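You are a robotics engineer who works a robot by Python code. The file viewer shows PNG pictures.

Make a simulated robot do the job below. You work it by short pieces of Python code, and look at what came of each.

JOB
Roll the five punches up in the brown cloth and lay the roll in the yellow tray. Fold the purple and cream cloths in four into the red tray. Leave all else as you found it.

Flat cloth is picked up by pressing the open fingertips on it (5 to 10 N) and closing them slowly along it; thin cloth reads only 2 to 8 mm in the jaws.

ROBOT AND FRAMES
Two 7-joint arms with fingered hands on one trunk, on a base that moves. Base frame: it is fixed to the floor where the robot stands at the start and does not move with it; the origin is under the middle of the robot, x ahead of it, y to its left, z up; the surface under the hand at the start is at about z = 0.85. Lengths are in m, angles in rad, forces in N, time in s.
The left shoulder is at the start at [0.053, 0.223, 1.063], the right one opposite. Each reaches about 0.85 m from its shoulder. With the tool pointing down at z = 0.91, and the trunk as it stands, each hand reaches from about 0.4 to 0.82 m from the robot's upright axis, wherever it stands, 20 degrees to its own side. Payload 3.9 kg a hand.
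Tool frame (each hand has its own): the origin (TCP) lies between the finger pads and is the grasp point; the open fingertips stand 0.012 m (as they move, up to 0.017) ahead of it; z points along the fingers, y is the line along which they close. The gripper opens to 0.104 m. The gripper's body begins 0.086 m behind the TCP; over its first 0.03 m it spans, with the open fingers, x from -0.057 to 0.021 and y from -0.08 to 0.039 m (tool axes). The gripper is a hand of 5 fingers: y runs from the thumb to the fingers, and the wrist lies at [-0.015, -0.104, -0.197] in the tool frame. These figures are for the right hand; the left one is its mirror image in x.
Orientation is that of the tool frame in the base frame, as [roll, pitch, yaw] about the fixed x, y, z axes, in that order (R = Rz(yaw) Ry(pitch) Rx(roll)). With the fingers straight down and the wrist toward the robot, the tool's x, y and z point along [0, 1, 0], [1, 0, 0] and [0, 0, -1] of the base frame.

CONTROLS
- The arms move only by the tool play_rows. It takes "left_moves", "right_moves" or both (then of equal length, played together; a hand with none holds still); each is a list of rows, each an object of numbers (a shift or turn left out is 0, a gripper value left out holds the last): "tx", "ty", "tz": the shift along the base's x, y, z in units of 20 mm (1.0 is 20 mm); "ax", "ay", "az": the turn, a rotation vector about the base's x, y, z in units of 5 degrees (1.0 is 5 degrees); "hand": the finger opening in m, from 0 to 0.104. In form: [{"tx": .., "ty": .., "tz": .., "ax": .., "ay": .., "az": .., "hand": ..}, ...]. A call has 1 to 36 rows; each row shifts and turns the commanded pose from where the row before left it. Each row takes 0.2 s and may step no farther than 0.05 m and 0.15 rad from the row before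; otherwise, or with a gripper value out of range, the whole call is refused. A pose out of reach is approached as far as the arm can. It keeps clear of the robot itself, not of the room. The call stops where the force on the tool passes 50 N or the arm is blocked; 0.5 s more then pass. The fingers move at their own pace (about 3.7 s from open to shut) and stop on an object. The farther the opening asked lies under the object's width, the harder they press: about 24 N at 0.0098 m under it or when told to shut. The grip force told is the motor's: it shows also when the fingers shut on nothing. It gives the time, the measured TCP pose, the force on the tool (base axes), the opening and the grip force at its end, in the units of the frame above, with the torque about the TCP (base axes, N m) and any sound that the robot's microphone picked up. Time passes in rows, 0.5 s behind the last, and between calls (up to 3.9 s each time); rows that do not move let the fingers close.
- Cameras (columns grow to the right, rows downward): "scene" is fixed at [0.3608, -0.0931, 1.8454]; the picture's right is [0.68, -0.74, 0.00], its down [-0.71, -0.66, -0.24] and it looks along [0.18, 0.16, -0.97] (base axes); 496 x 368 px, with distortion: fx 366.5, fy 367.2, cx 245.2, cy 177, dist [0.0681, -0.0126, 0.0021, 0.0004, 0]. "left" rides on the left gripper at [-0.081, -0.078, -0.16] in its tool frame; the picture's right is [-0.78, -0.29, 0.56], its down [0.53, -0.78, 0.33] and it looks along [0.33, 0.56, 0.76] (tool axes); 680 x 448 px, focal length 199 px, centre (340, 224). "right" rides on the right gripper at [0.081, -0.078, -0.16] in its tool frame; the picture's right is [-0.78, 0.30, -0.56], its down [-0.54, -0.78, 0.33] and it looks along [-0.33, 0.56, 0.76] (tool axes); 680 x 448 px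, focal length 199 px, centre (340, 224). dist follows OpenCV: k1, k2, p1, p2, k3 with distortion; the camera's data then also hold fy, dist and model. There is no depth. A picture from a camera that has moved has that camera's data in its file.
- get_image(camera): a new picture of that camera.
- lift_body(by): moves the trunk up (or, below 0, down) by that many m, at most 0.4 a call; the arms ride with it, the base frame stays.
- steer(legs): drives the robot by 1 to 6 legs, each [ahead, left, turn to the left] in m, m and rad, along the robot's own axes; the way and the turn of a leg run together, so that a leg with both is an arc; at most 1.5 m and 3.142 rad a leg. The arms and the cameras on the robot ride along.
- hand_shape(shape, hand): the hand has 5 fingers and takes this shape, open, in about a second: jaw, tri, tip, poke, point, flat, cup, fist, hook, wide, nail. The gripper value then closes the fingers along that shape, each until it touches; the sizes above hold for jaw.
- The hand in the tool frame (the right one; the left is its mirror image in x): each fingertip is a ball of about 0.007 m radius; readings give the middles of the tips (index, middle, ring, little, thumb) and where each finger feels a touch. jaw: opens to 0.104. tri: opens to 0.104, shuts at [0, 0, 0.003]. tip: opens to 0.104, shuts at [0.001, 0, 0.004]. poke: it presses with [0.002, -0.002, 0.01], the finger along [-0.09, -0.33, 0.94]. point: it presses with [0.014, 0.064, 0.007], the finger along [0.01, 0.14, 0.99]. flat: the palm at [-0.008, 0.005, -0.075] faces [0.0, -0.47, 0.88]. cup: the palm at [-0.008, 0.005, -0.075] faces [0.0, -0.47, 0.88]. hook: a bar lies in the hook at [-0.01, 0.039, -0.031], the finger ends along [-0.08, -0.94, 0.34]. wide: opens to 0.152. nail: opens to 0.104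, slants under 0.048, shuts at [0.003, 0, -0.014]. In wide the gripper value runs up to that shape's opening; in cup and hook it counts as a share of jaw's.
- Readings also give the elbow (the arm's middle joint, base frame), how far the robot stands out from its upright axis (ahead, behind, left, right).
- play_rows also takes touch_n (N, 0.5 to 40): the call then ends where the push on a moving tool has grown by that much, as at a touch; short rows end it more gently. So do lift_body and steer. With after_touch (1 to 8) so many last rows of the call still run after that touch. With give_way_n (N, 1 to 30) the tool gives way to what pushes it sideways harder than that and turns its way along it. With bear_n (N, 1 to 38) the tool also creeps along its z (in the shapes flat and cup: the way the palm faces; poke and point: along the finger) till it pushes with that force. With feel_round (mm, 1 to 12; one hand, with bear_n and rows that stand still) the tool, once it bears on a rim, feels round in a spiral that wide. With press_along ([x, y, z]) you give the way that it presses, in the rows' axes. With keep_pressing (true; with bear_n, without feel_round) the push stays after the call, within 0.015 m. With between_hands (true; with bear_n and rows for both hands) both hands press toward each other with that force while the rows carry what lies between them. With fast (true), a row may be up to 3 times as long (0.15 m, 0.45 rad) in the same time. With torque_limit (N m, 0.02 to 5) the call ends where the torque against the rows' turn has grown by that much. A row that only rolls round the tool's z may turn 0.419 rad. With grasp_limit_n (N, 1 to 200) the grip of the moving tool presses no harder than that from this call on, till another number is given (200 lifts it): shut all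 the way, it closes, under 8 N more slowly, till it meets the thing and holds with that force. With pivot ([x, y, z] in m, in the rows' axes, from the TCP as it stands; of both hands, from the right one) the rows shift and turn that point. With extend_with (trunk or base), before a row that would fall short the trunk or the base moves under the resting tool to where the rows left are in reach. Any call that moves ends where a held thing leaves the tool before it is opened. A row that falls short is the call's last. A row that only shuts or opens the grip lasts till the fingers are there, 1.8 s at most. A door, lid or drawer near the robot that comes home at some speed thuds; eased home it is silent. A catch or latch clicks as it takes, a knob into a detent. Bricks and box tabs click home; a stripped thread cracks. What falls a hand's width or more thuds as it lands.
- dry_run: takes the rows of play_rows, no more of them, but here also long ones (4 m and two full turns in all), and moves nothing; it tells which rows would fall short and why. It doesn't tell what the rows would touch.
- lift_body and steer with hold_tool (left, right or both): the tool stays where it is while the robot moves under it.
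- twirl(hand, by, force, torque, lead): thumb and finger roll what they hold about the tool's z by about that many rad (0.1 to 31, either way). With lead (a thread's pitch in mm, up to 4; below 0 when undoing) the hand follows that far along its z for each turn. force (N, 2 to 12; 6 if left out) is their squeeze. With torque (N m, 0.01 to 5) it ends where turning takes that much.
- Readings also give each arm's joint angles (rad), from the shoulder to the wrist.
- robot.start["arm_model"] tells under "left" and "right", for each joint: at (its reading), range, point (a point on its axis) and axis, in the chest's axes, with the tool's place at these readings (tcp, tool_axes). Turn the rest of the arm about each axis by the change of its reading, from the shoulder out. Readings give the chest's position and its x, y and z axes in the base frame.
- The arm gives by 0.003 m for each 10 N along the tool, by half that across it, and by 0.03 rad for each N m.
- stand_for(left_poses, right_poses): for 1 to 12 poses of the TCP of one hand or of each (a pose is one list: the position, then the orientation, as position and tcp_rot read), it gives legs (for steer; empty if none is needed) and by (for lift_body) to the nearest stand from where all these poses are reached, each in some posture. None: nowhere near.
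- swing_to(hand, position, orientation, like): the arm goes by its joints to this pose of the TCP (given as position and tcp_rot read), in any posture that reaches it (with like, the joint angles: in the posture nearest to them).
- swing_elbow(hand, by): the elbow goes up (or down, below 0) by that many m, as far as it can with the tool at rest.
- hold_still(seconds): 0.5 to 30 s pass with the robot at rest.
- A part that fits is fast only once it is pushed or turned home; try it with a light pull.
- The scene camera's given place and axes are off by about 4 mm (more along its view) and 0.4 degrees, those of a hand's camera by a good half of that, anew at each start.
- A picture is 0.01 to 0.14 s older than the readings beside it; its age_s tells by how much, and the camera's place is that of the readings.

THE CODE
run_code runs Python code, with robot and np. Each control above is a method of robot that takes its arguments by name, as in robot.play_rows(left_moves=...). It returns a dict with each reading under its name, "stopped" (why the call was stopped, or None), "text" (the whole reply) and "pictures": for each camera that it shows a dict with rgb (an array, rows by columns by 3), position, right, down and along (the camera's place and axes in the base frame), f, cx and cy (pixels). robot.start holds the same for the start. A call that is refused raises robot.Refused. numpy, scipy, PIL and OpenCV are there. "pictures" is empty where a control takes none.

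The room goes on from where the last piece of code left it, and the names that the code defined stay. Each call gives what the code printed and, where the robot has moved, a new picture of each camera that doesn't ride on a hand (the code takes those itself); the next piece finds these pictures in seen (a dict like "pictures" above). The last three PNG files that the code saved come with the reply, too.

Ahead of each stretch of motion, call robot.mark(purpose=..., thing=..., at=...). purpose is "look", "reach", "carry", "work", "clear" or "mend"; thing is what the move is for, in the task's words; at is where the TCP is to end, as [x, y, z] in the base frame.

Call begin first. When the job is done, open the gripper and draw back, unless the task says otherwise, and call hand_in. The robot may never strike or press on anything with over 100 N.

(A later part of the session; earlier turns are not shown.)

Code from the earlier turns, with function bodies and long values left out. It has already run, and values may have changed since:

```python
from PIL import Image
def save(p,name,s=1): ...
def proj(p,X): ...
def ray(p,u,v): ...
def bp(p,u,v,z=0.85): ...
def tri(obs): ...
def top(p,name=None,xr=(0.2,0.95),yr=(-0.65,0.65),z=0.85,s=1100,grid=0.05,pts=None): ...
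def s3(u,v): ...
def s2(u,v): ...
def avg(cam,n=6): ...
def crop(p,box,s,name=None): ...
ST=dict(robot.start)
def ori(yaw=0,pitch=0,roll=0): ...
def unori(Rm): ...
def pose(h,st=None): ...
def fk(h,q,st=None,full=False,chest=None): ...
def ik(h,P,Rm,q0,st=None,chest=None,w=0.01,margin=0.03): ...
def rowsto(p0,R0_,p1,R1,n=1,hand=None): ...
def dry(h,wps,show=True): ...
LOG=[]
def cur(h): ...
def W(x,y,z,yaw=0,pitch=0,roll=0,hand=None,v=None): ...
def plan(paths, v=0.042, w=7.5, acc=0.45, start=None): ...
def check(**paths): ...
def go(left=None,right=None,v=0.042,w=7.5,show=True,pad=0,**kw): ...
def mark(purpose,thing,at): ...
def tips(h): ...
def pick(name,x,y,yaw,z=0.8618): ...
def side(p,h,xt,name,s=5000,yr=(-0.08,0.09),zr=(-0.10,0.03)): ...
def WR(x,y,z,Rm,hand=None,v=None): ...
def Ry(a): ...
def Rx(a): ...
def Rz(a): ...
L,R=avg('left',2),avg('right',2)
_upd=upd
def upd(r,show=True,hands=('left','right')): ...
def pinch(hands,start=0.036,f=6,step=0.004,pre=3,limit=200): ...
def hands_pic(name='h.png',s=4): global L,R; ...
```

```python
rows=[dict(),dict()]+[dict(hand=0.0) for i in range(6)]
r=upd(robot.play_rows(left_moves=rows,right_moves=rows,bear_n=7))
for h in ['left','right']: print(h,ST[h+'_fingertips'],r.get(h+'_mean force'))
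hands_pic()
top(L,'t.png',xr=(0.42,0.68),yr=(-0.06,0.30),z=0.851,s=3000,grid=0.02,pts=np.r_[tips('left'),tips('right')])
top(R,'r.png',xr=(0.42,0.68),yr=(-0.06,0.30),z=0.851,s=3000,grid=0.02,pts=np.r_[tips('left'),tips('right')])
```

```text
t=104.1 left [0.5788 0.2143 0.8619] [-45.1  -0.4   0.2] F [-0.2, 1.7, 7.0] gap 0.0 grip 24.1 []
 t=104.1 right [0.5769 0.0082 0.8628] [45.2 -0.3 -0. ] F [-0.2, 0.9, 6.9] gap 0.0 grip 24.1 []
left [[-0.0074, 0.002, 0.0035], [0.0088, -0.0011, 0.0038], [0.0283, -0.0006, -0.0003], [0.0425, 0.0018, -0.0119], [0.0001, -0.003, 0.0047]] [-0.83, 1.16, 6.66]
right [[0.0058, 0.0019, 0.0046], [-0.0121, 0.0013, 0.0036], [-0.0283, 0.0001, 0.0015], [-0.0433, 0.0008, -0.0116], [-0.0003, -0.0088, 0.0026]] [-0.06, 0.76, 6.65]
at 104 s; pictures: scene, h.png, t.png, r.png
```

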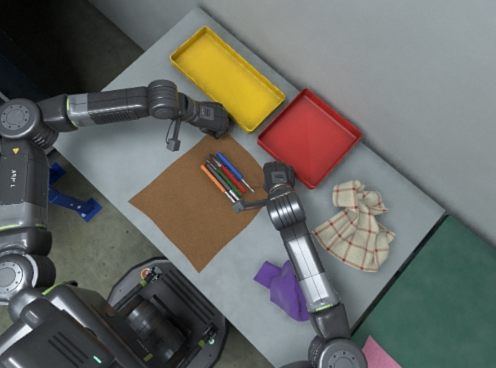

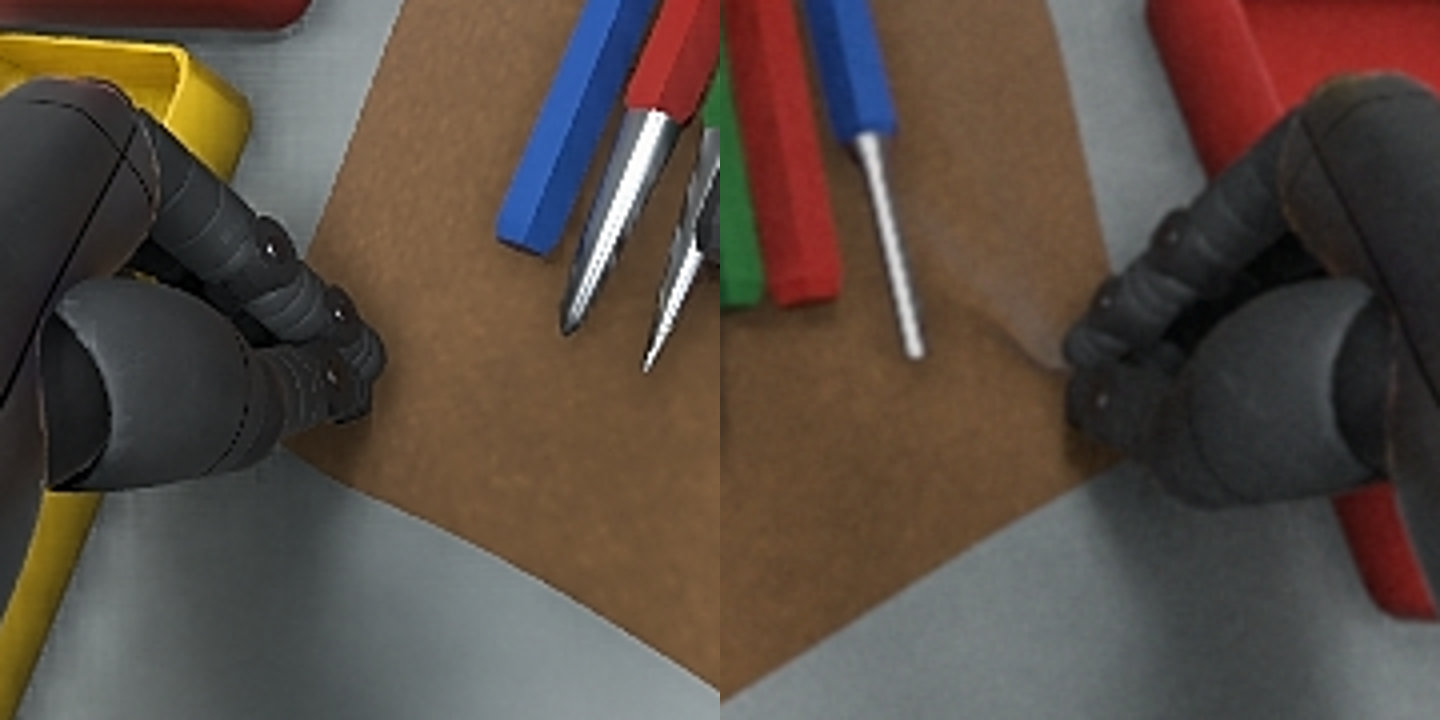

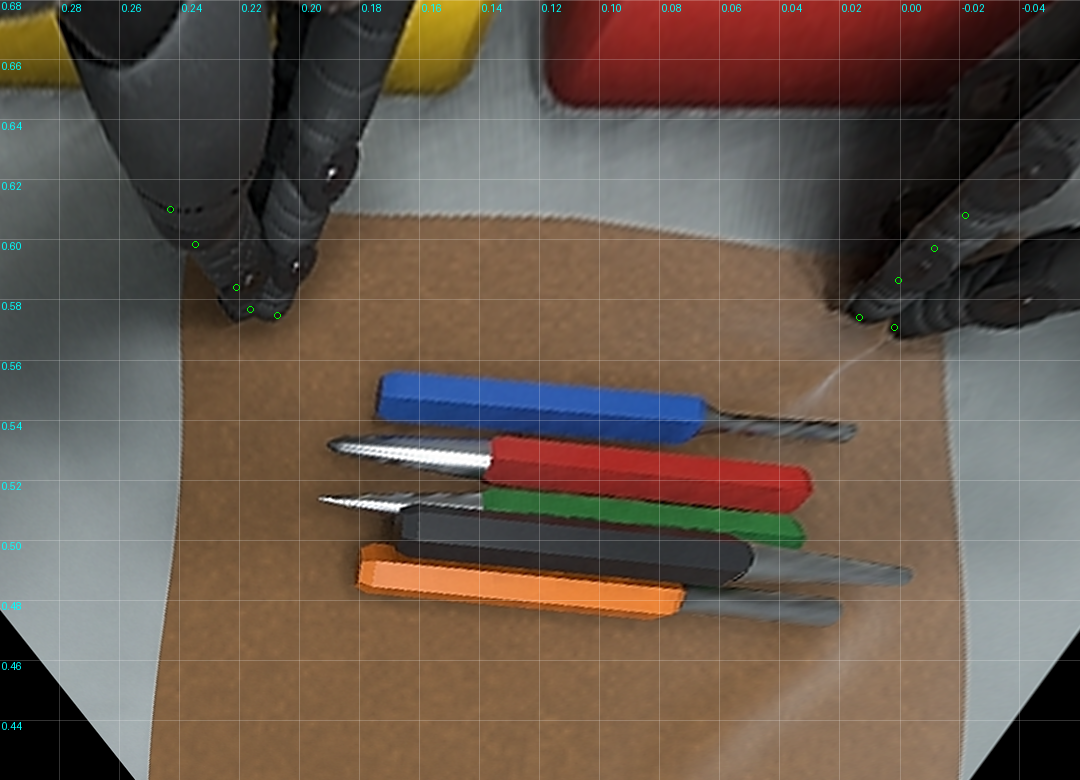

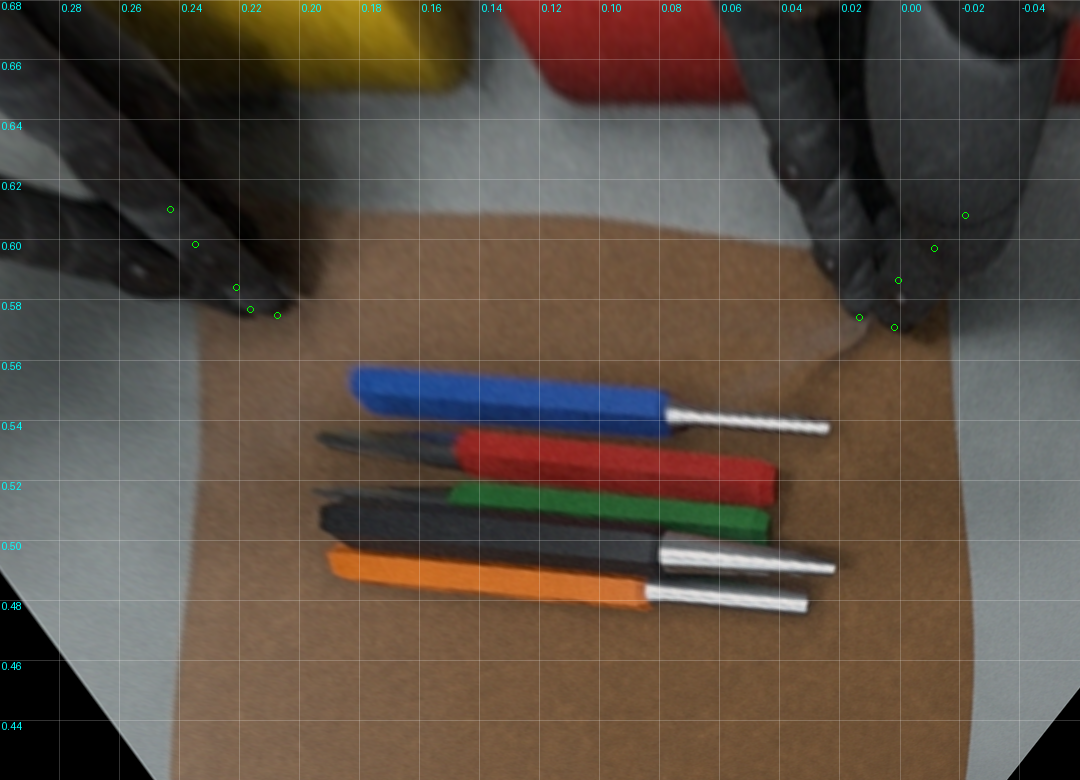

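```python
mark('work','brown cloth',[0.565,0.215,0.885])
go([WR(0.568,0.215,0.882,Ry(-8)@ori(-45),v=0.008)],[WR(0.567,0.007,0.882,Ry(-8)@ori(45))])
hands_pic(); save(L,'l.png',2); save(R,'r.png',2)
for h in ['left','right']: print(h,ST[h+'_fingertips'])
```

```text
t=106.2 left [0.568  0.2144 0.8767] [-45.3  -5.5   5.5] F [-0.1, -0.1, -0.3] gap 0.0 grip 3.9 []
 t=106.2 right [0.5677 0.006  0.8775] [45.1 -5.6 -5.8] F [-0.1, 0.4, 0.0] gap 0.0 grip 24.0 []
left [[-0.006, 0.0025, 0.0042], [0.0108, 0.0022, 0.0037], [0.028, 0.0045, 0.0], [0.0426, 0.0057, -0.0116], [0.0012, -0.0073, 0.0035]]
right [[0.0058, 0.0019, 0.0046], [-0.0121, 0.0013, 0.0036], [-0.0283, 0.0001, 0.0015], [-0.0433, 0.0008, -0.0116], [0.0007, -0.0076, 0.0026]]
at 108 s; pictures: scene, h.png, l.png, r.png
```

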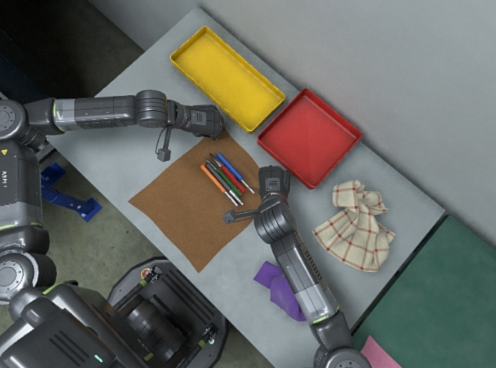

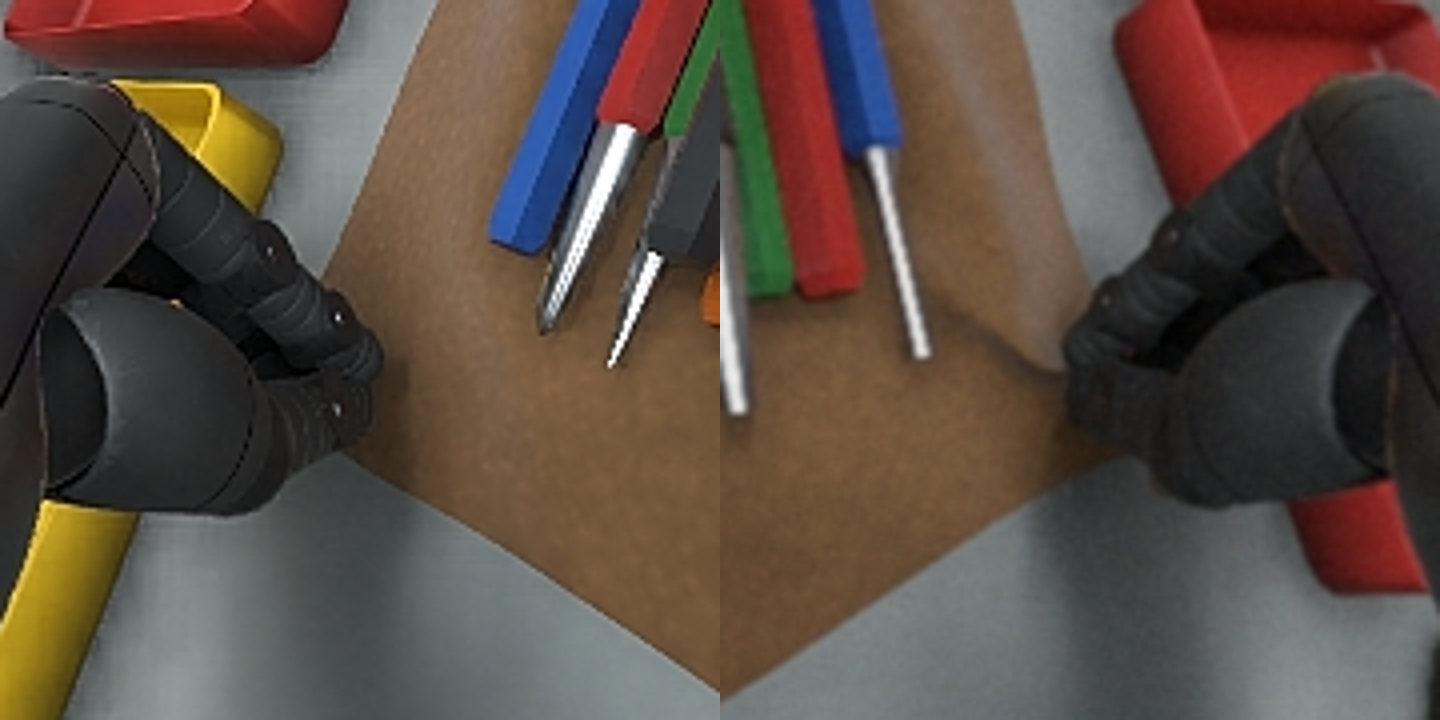

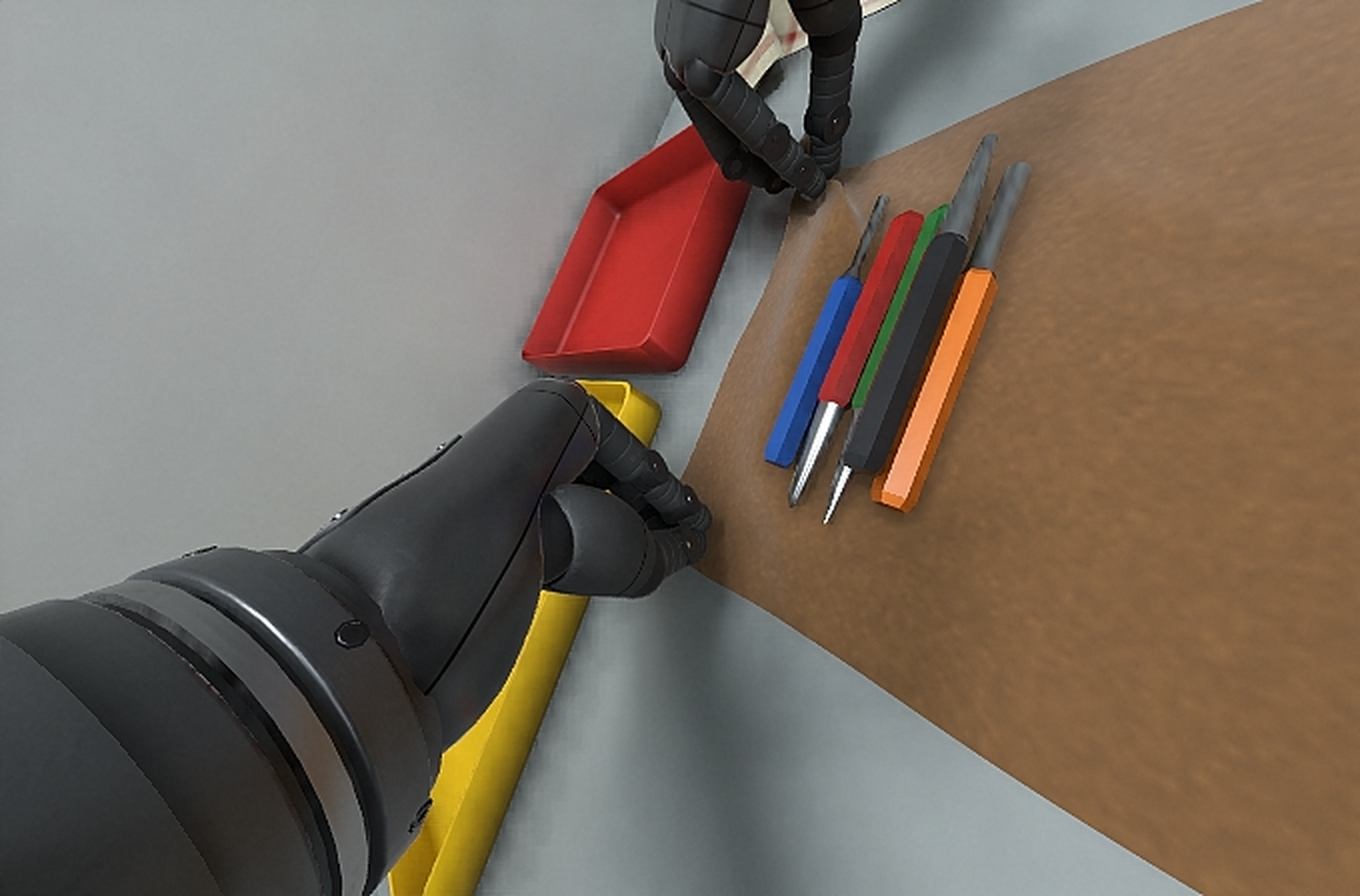

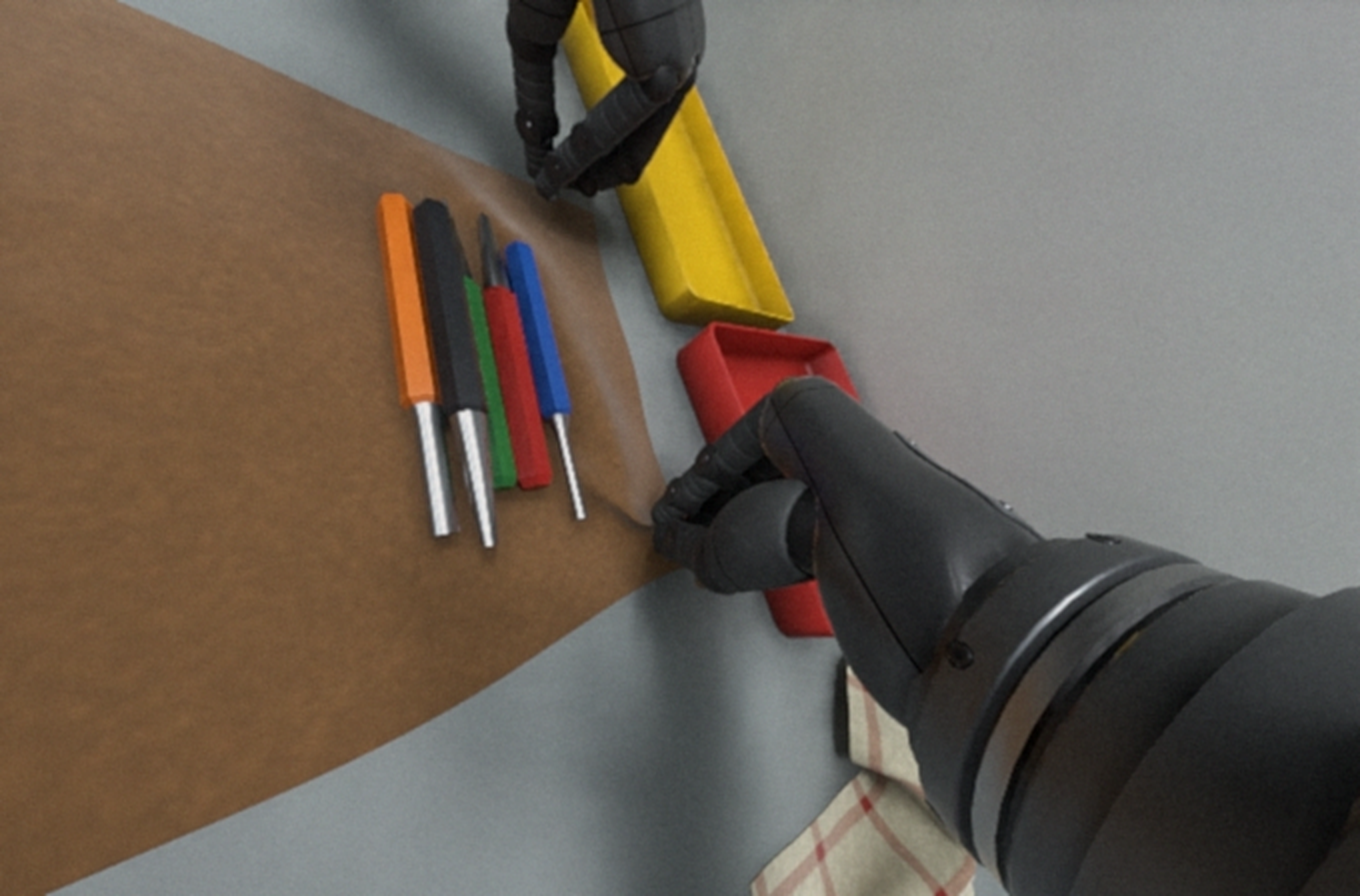

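```python
mark('mend','brown cloth',[0.575,0.21,0.862])
go([W(0.575,0.209,0.872,-45,hand=0.04)],pad=4)
L,R=avg('left',2),avg('right',2)
print(ST['left_fingertips'])
top(L,'t.png',xr=(0.42,0.68),yr=(-0.06,0.30),z=0.851,s=3000,grid=0.02,pts=np.r_[tips('left'),tips('right')])
top(R,'r.png',xr=(0.42,0.68),yr=(-0.06,0.30),z=0.851,s=3000,grid=0.02,pts=np.r_[tips('left'),tips('right')])
```

```text
t=110.0 left [0.5745 0.2085 0.8725] [-45.1   0.1   0.2] F [-0.1, 0.1, -0.1] gap 0.0397 grip 0.0 []
[[-0.0057, 0.027, 0.0038], [0.0108, 0.0267, 0.0038], [0.0263, 0.027, 0.0001], [0.0411, 0.0297, -0.0116], [-0.0004, -0.0282, 0.0028]]
at 110 s; pictures: scene, t.png, r.png
```

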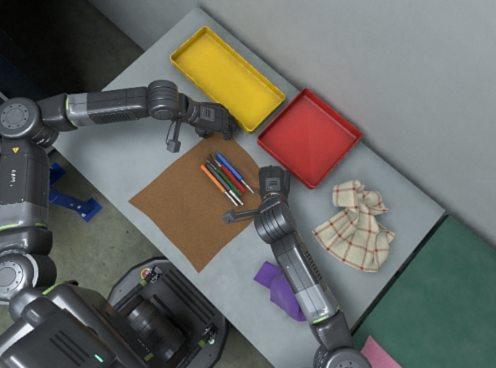

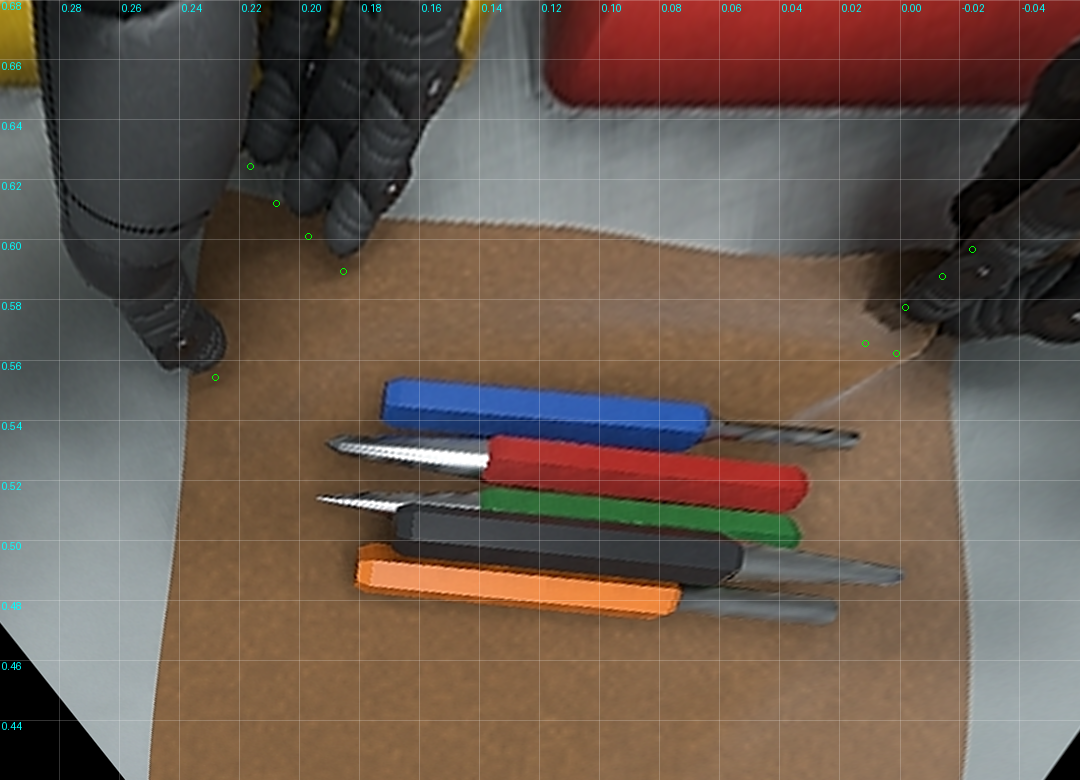

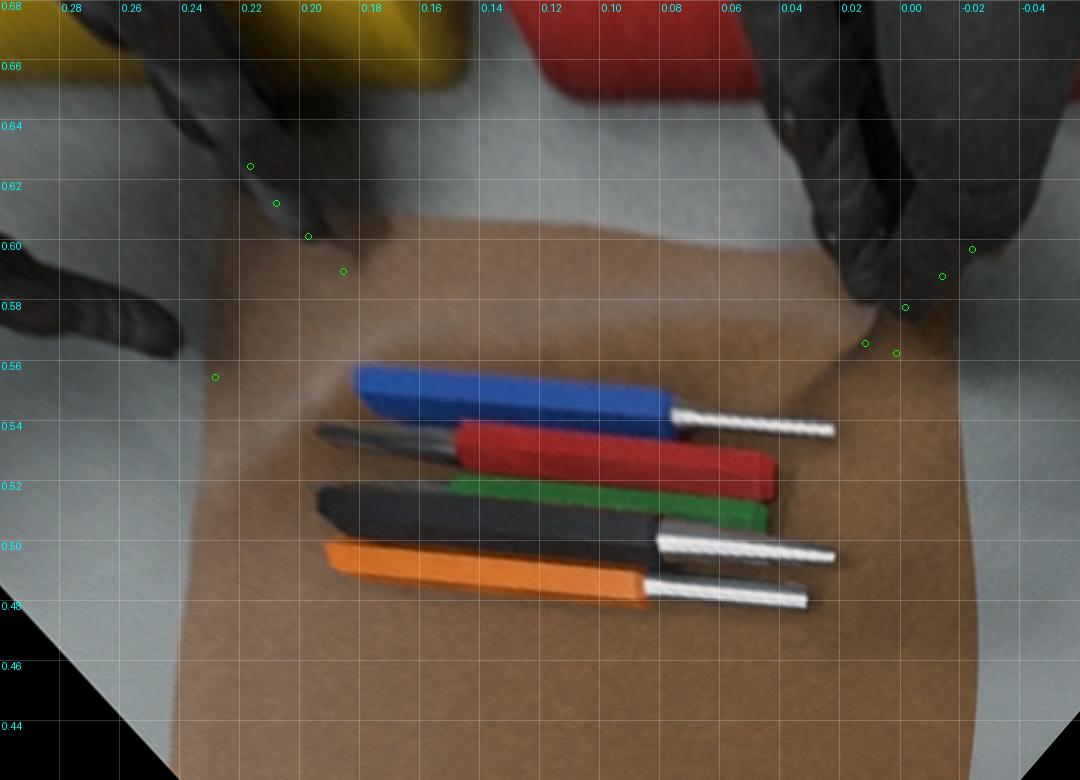

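```python
def pinch(hands,f=7,pre=4,n=8):
    rows=[dict() for i in range(pre)]+[dict(hand=0.0) for i in range(n)]
    r=robot.play_rows(**{h+'_moves':[dict(x) for x in rows] for h in hands},bear_n=f)
    upd(r,hands=hands)
    for h in hands: print(h,ST[h+'_fingertips'])
    return r
go([W(0.578,0.205,0.863,-45,v=0.008)],show=False)
pinch(['left'])
hands_pic()
top(R,'r.png',xr=(0.42,0.68),yr=(-0.06,0.30),z=0.851,s=3000,grid=0.02,pts=np.r_[tips('left'),tips('right')])
```

```text
t=115.5 left [0.5791 0.2044 0.8634] [-44.9  -0.3  -0.1] F [-0.5, -0.5, 6.8] gap 0.0 grip 24.3 []
left [[-0.0075, 0.0064, 0.0056], [0.009, 0.0016, 0.0045], [0.0271, -0.0005, 0.0012], [0.0429, 0.0009, -0.012], [-0.0007, -0.0071, 0.0049]]
at 116 s; pictures: scene, h.png, r.png
```

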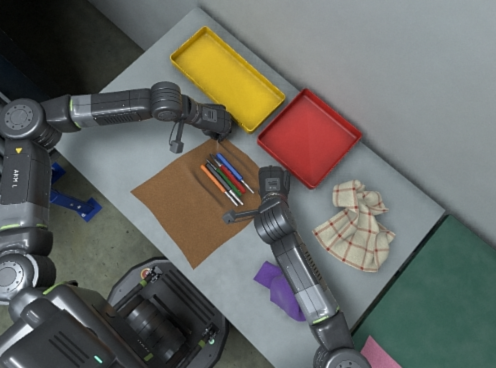

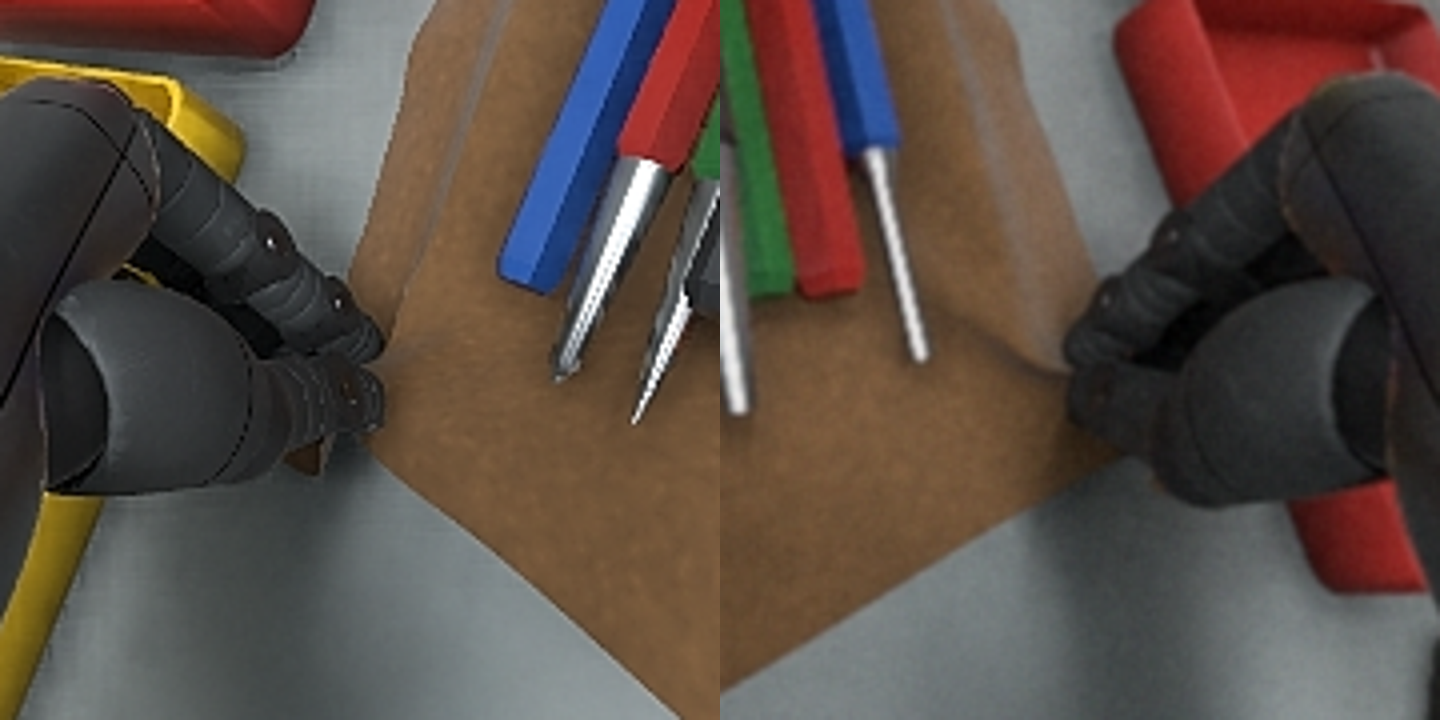

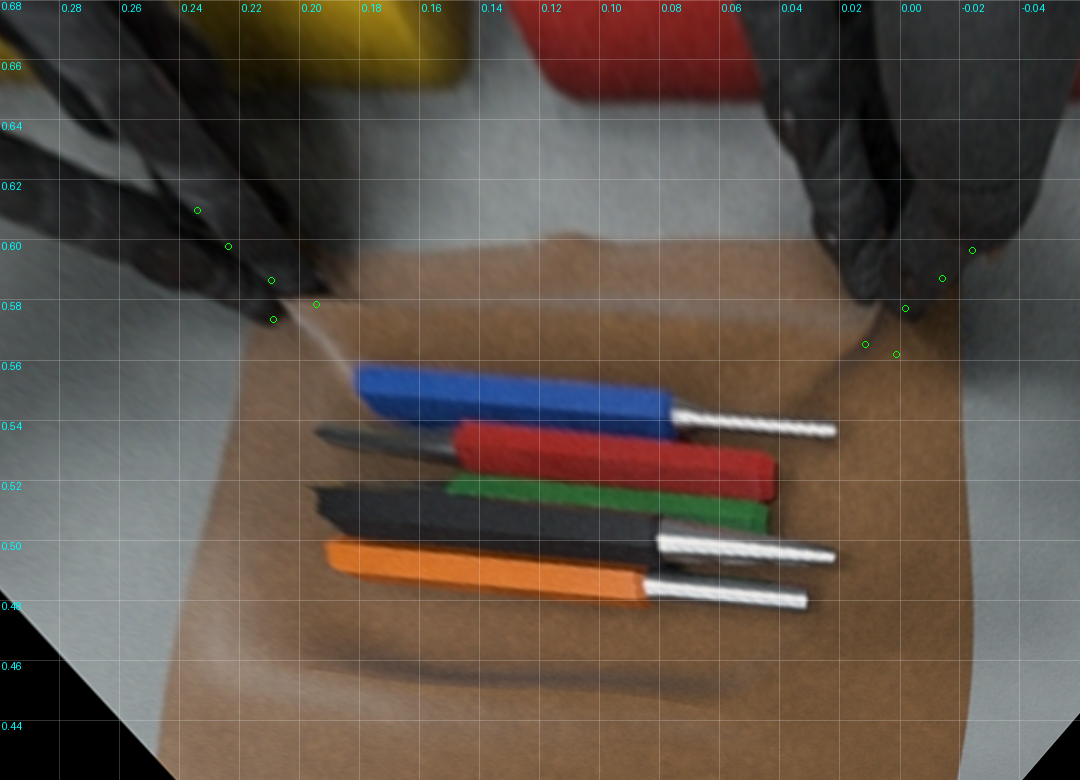

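```python
l=[WR(0.570,0.210,0.887,Ry(-10)@ori(-45),v=0.01),WR(0.545,0.212,0.902,Ry(-22)@ori(-45),v=0.012),WR(0.515,0.212,0.902,Ry(-33)@ori(-45),v=0.01)]
r_=[WR(0.563,0.005,0.887,Ry(-12)@ori(45)),WR(0.538,0.004,0.899,Ry(-22)@ori(45)),WR(0.506,0.004,0.898,Ry(-33)@ori(45))]
if check(left=l,right=r_):
    mark('work','brown cloth',[0.485,0.212,0.89])
    go(l,r_)
    L,R=avg('left',2),avg('right',2); save(L,'l.png',2); save(R,'r.png',2)
    S=avg('scene',2); crop(S,(110,90,310,290),5,'s.png')
```

```text
10 rows: every row is in reach
 t=118.0 left [0.5136 0.2111 0.8985] [-50.  -22.4  24.5] F [0.1, -3.6, -0.2] gap 0.0 grip 24.1 []
 t=118.0 right [0.5058 0.0048 0.8989] [ 50.1 -22.7 -24.4] F [0.2, 3.8, -0.2] gap 0.0 grip 23.9 []
at 118 s; pictures: scene, l.png, r.png, s.png
```

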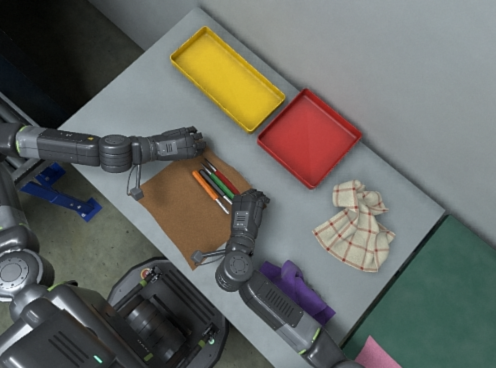

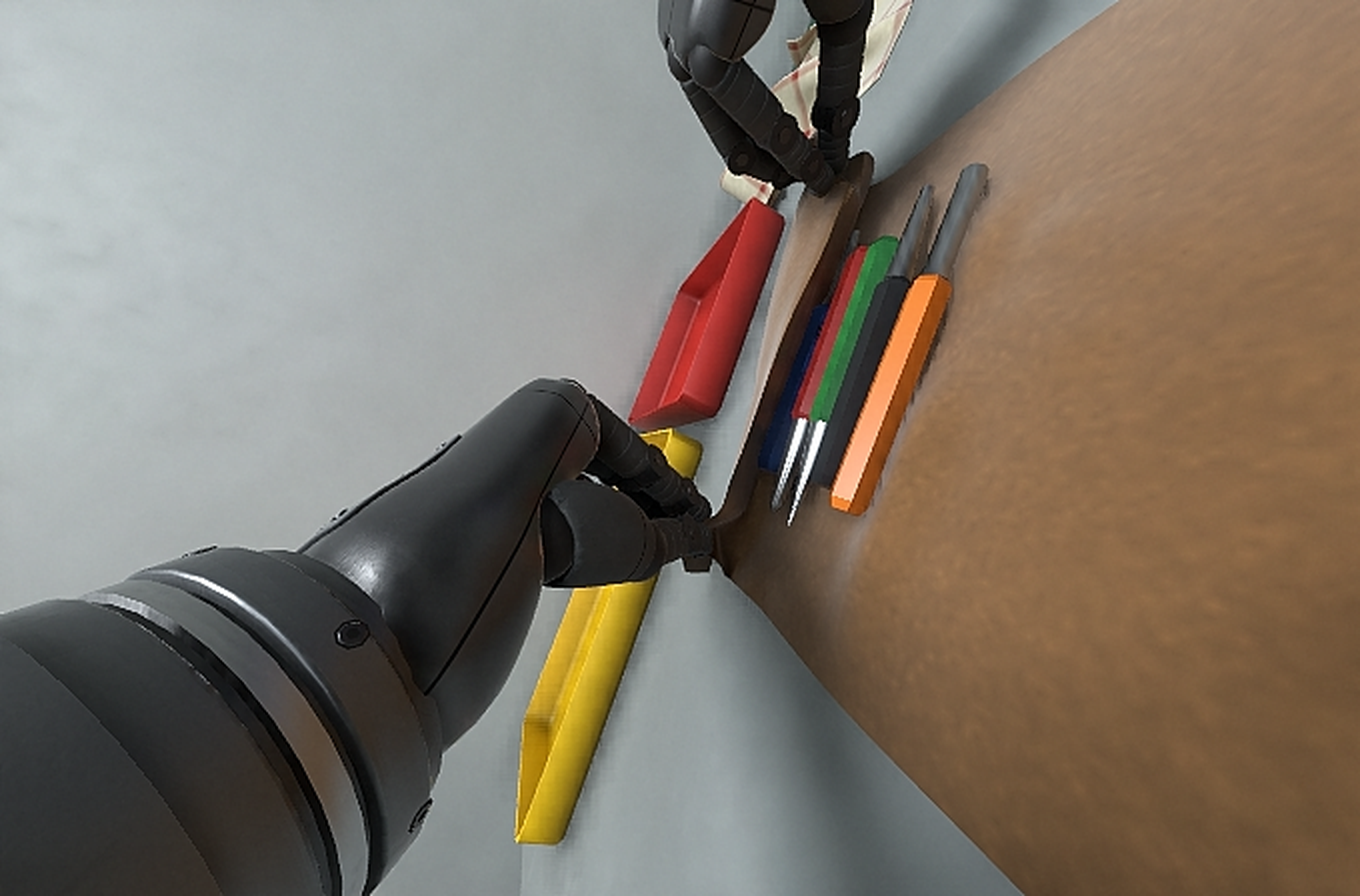

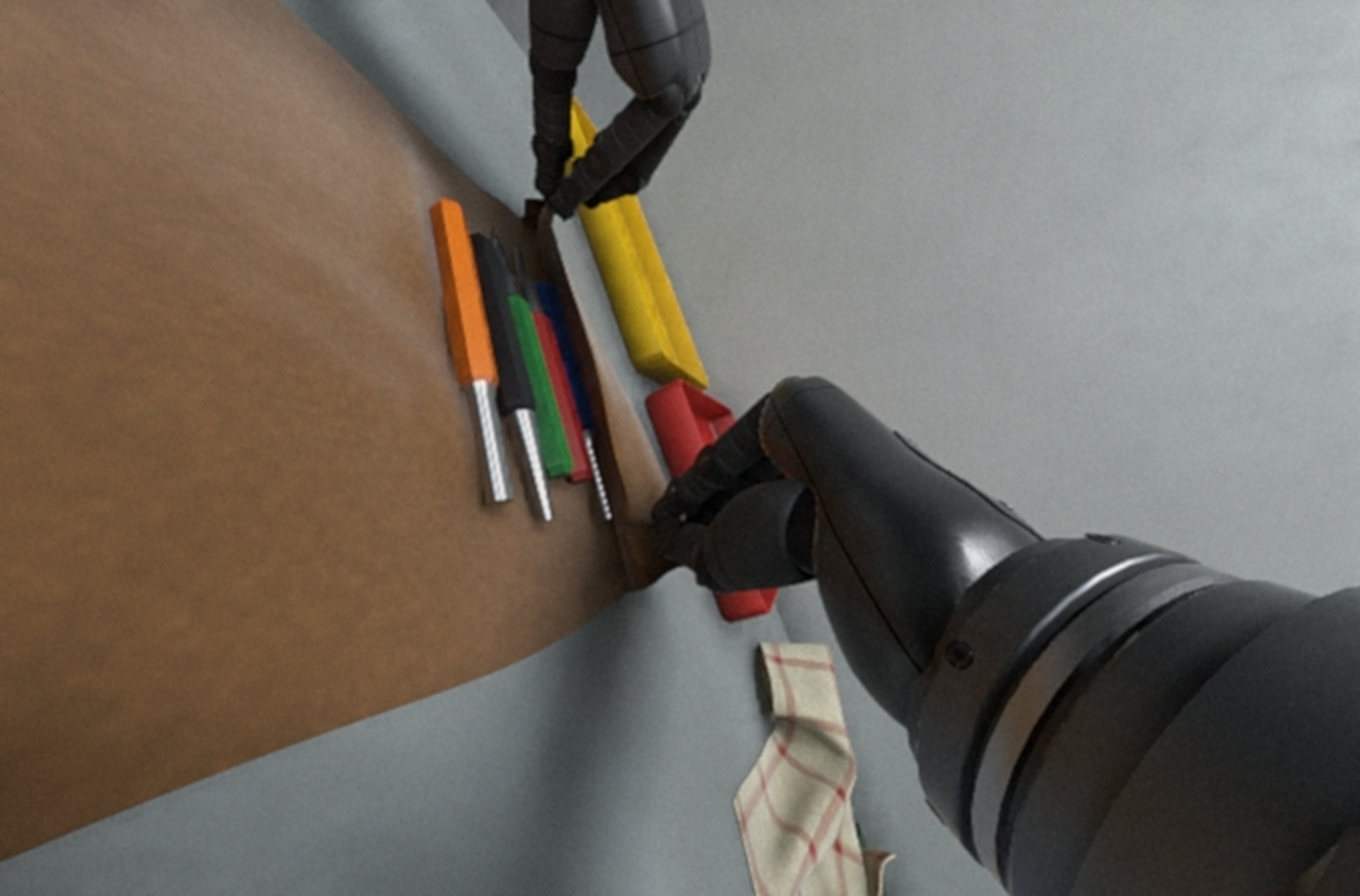

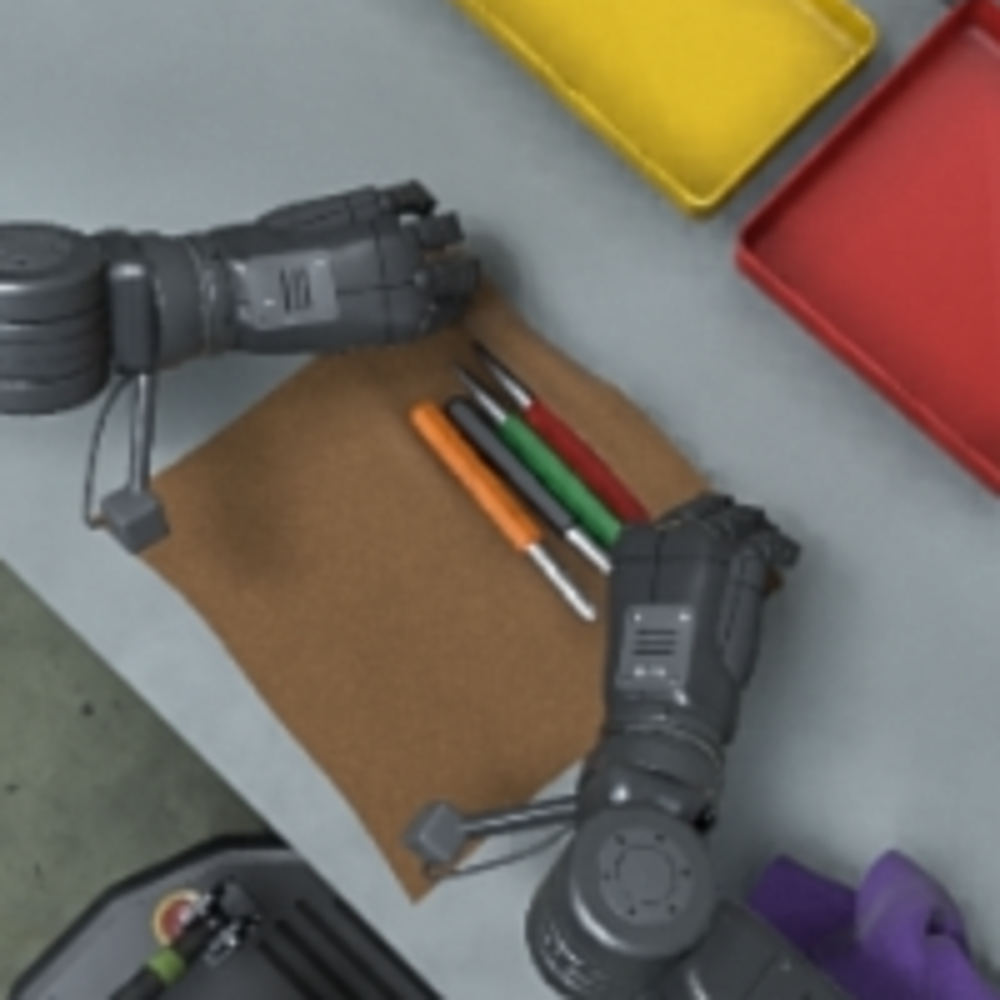

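```python
kw=dict(xr=(0.24,0.66),yr=(-0.08,0.32),z=0.855,s=2400,grid=0.02,pts=np.r_[tips('left'),tips('right')])
top(S,'s.png',**kw); top(L,'l.png',**kw); top(R,'r.png',**kw)
```

```text
at 118 s; pictures: s.png, l.png, r.png
```

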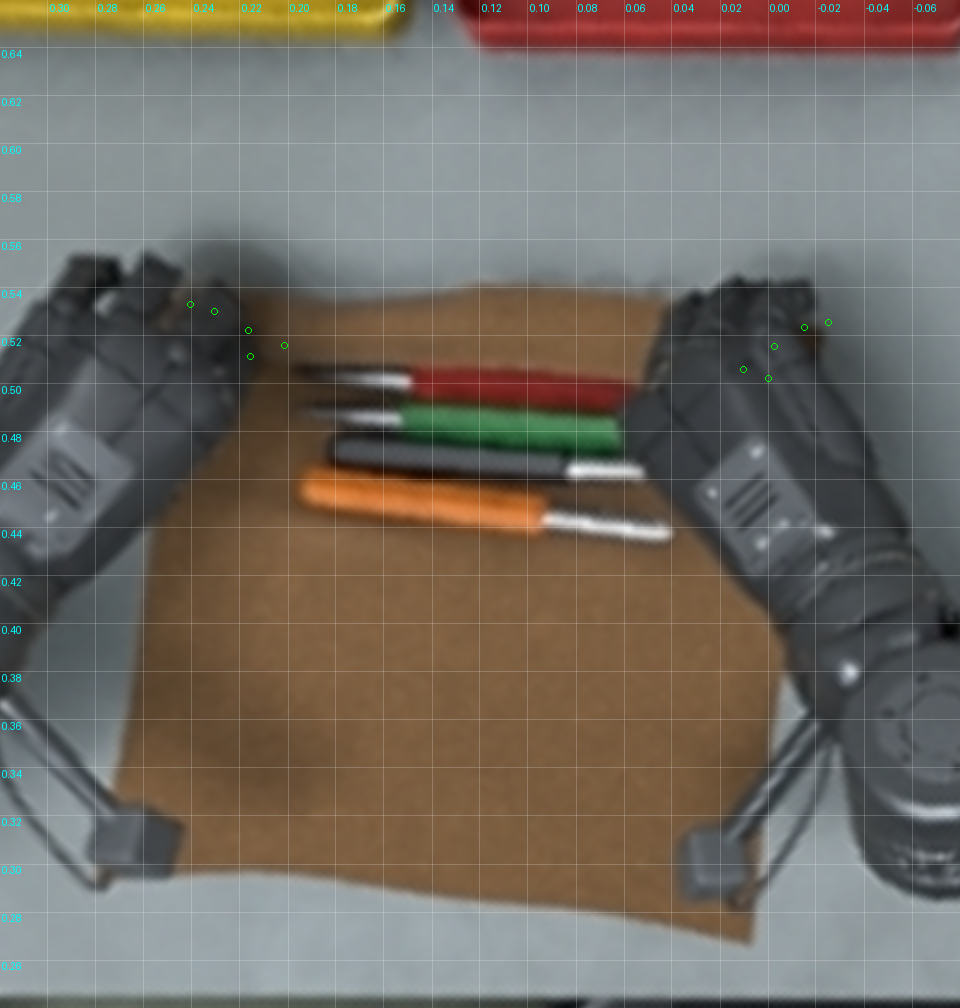

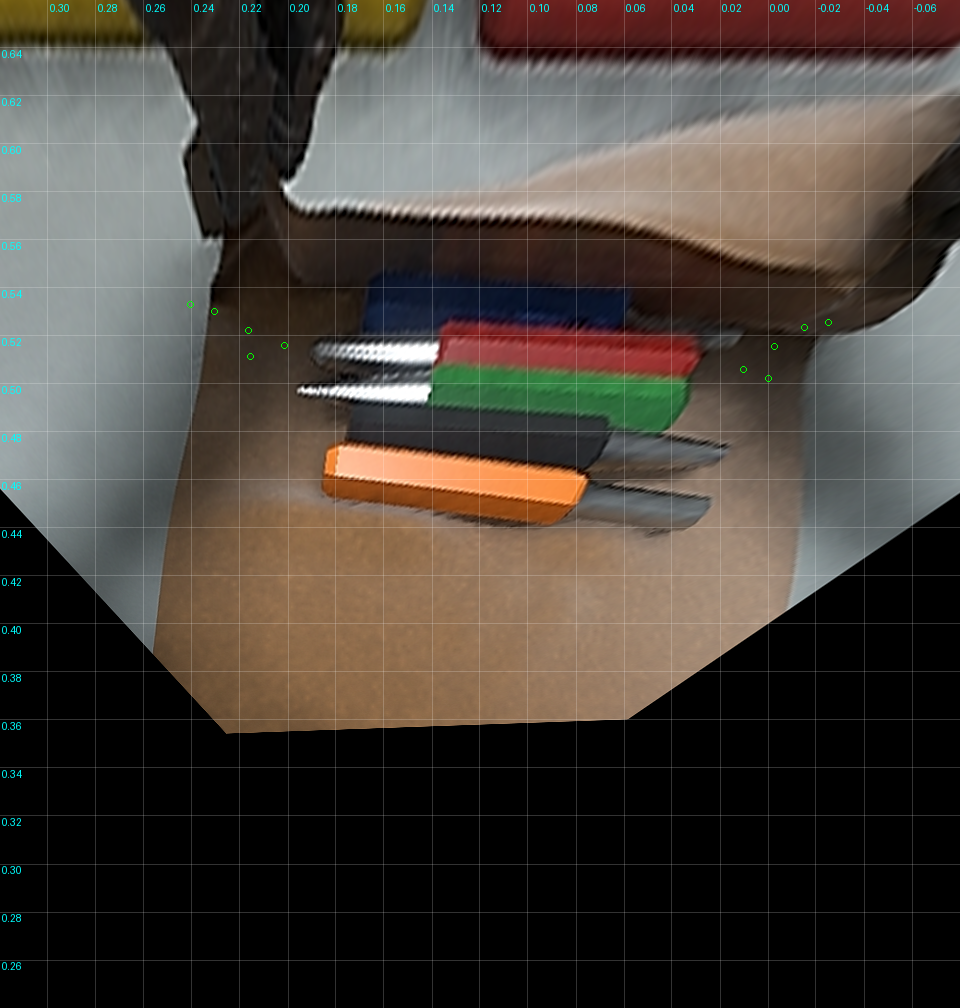

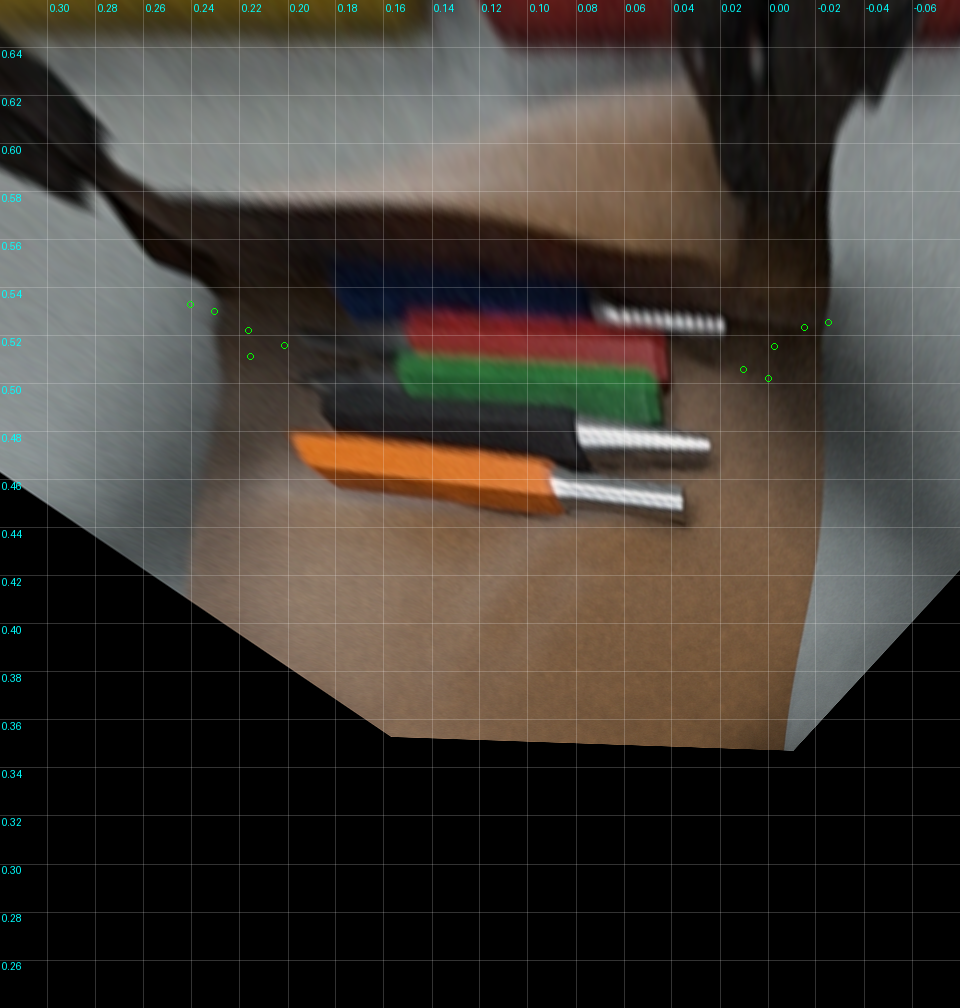

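```python
l=[WR(0.490,0.209,0.897,Ry(-43)@ori(-45),v=0.01),WR(0.468,0.209,0.889,Ry(-50)@ori(-45),v=0.008)]
r_=[WR(0.482,0.006,0.896,Ry(-43)@ori(45)),WR(0.458,0.006,0.888,Ry(-50)@ori(45))]
if check(left=l,right=r_):
    mark('work','brown cloth',[0.468,0.209,0.889])
    go(l,r_)
    L,R=avg('left',2),avg('right',2); save(L,'l.png',2); save(R,'r.png',2)
    S=avg('scene',2); top(S,'s.png',xr=(0.24,0.66),yr=(-0.08,0.32),z=0.86,s=2400,grid=0.02,pts=np.r_[tips('left'),tips('right')])
```

```text
7 rows: right hand would fall short: row 2, 3, 4, 5, 6, 7 (row 2: joint 5 at its end (1 is at the shoulder); short by 0.004 m and 0.035 rad; another posture of the arm reaches the last pose; with extend_with the robot looks for a place from which the rows are in reach)
at 118 s; pictures: scene
```

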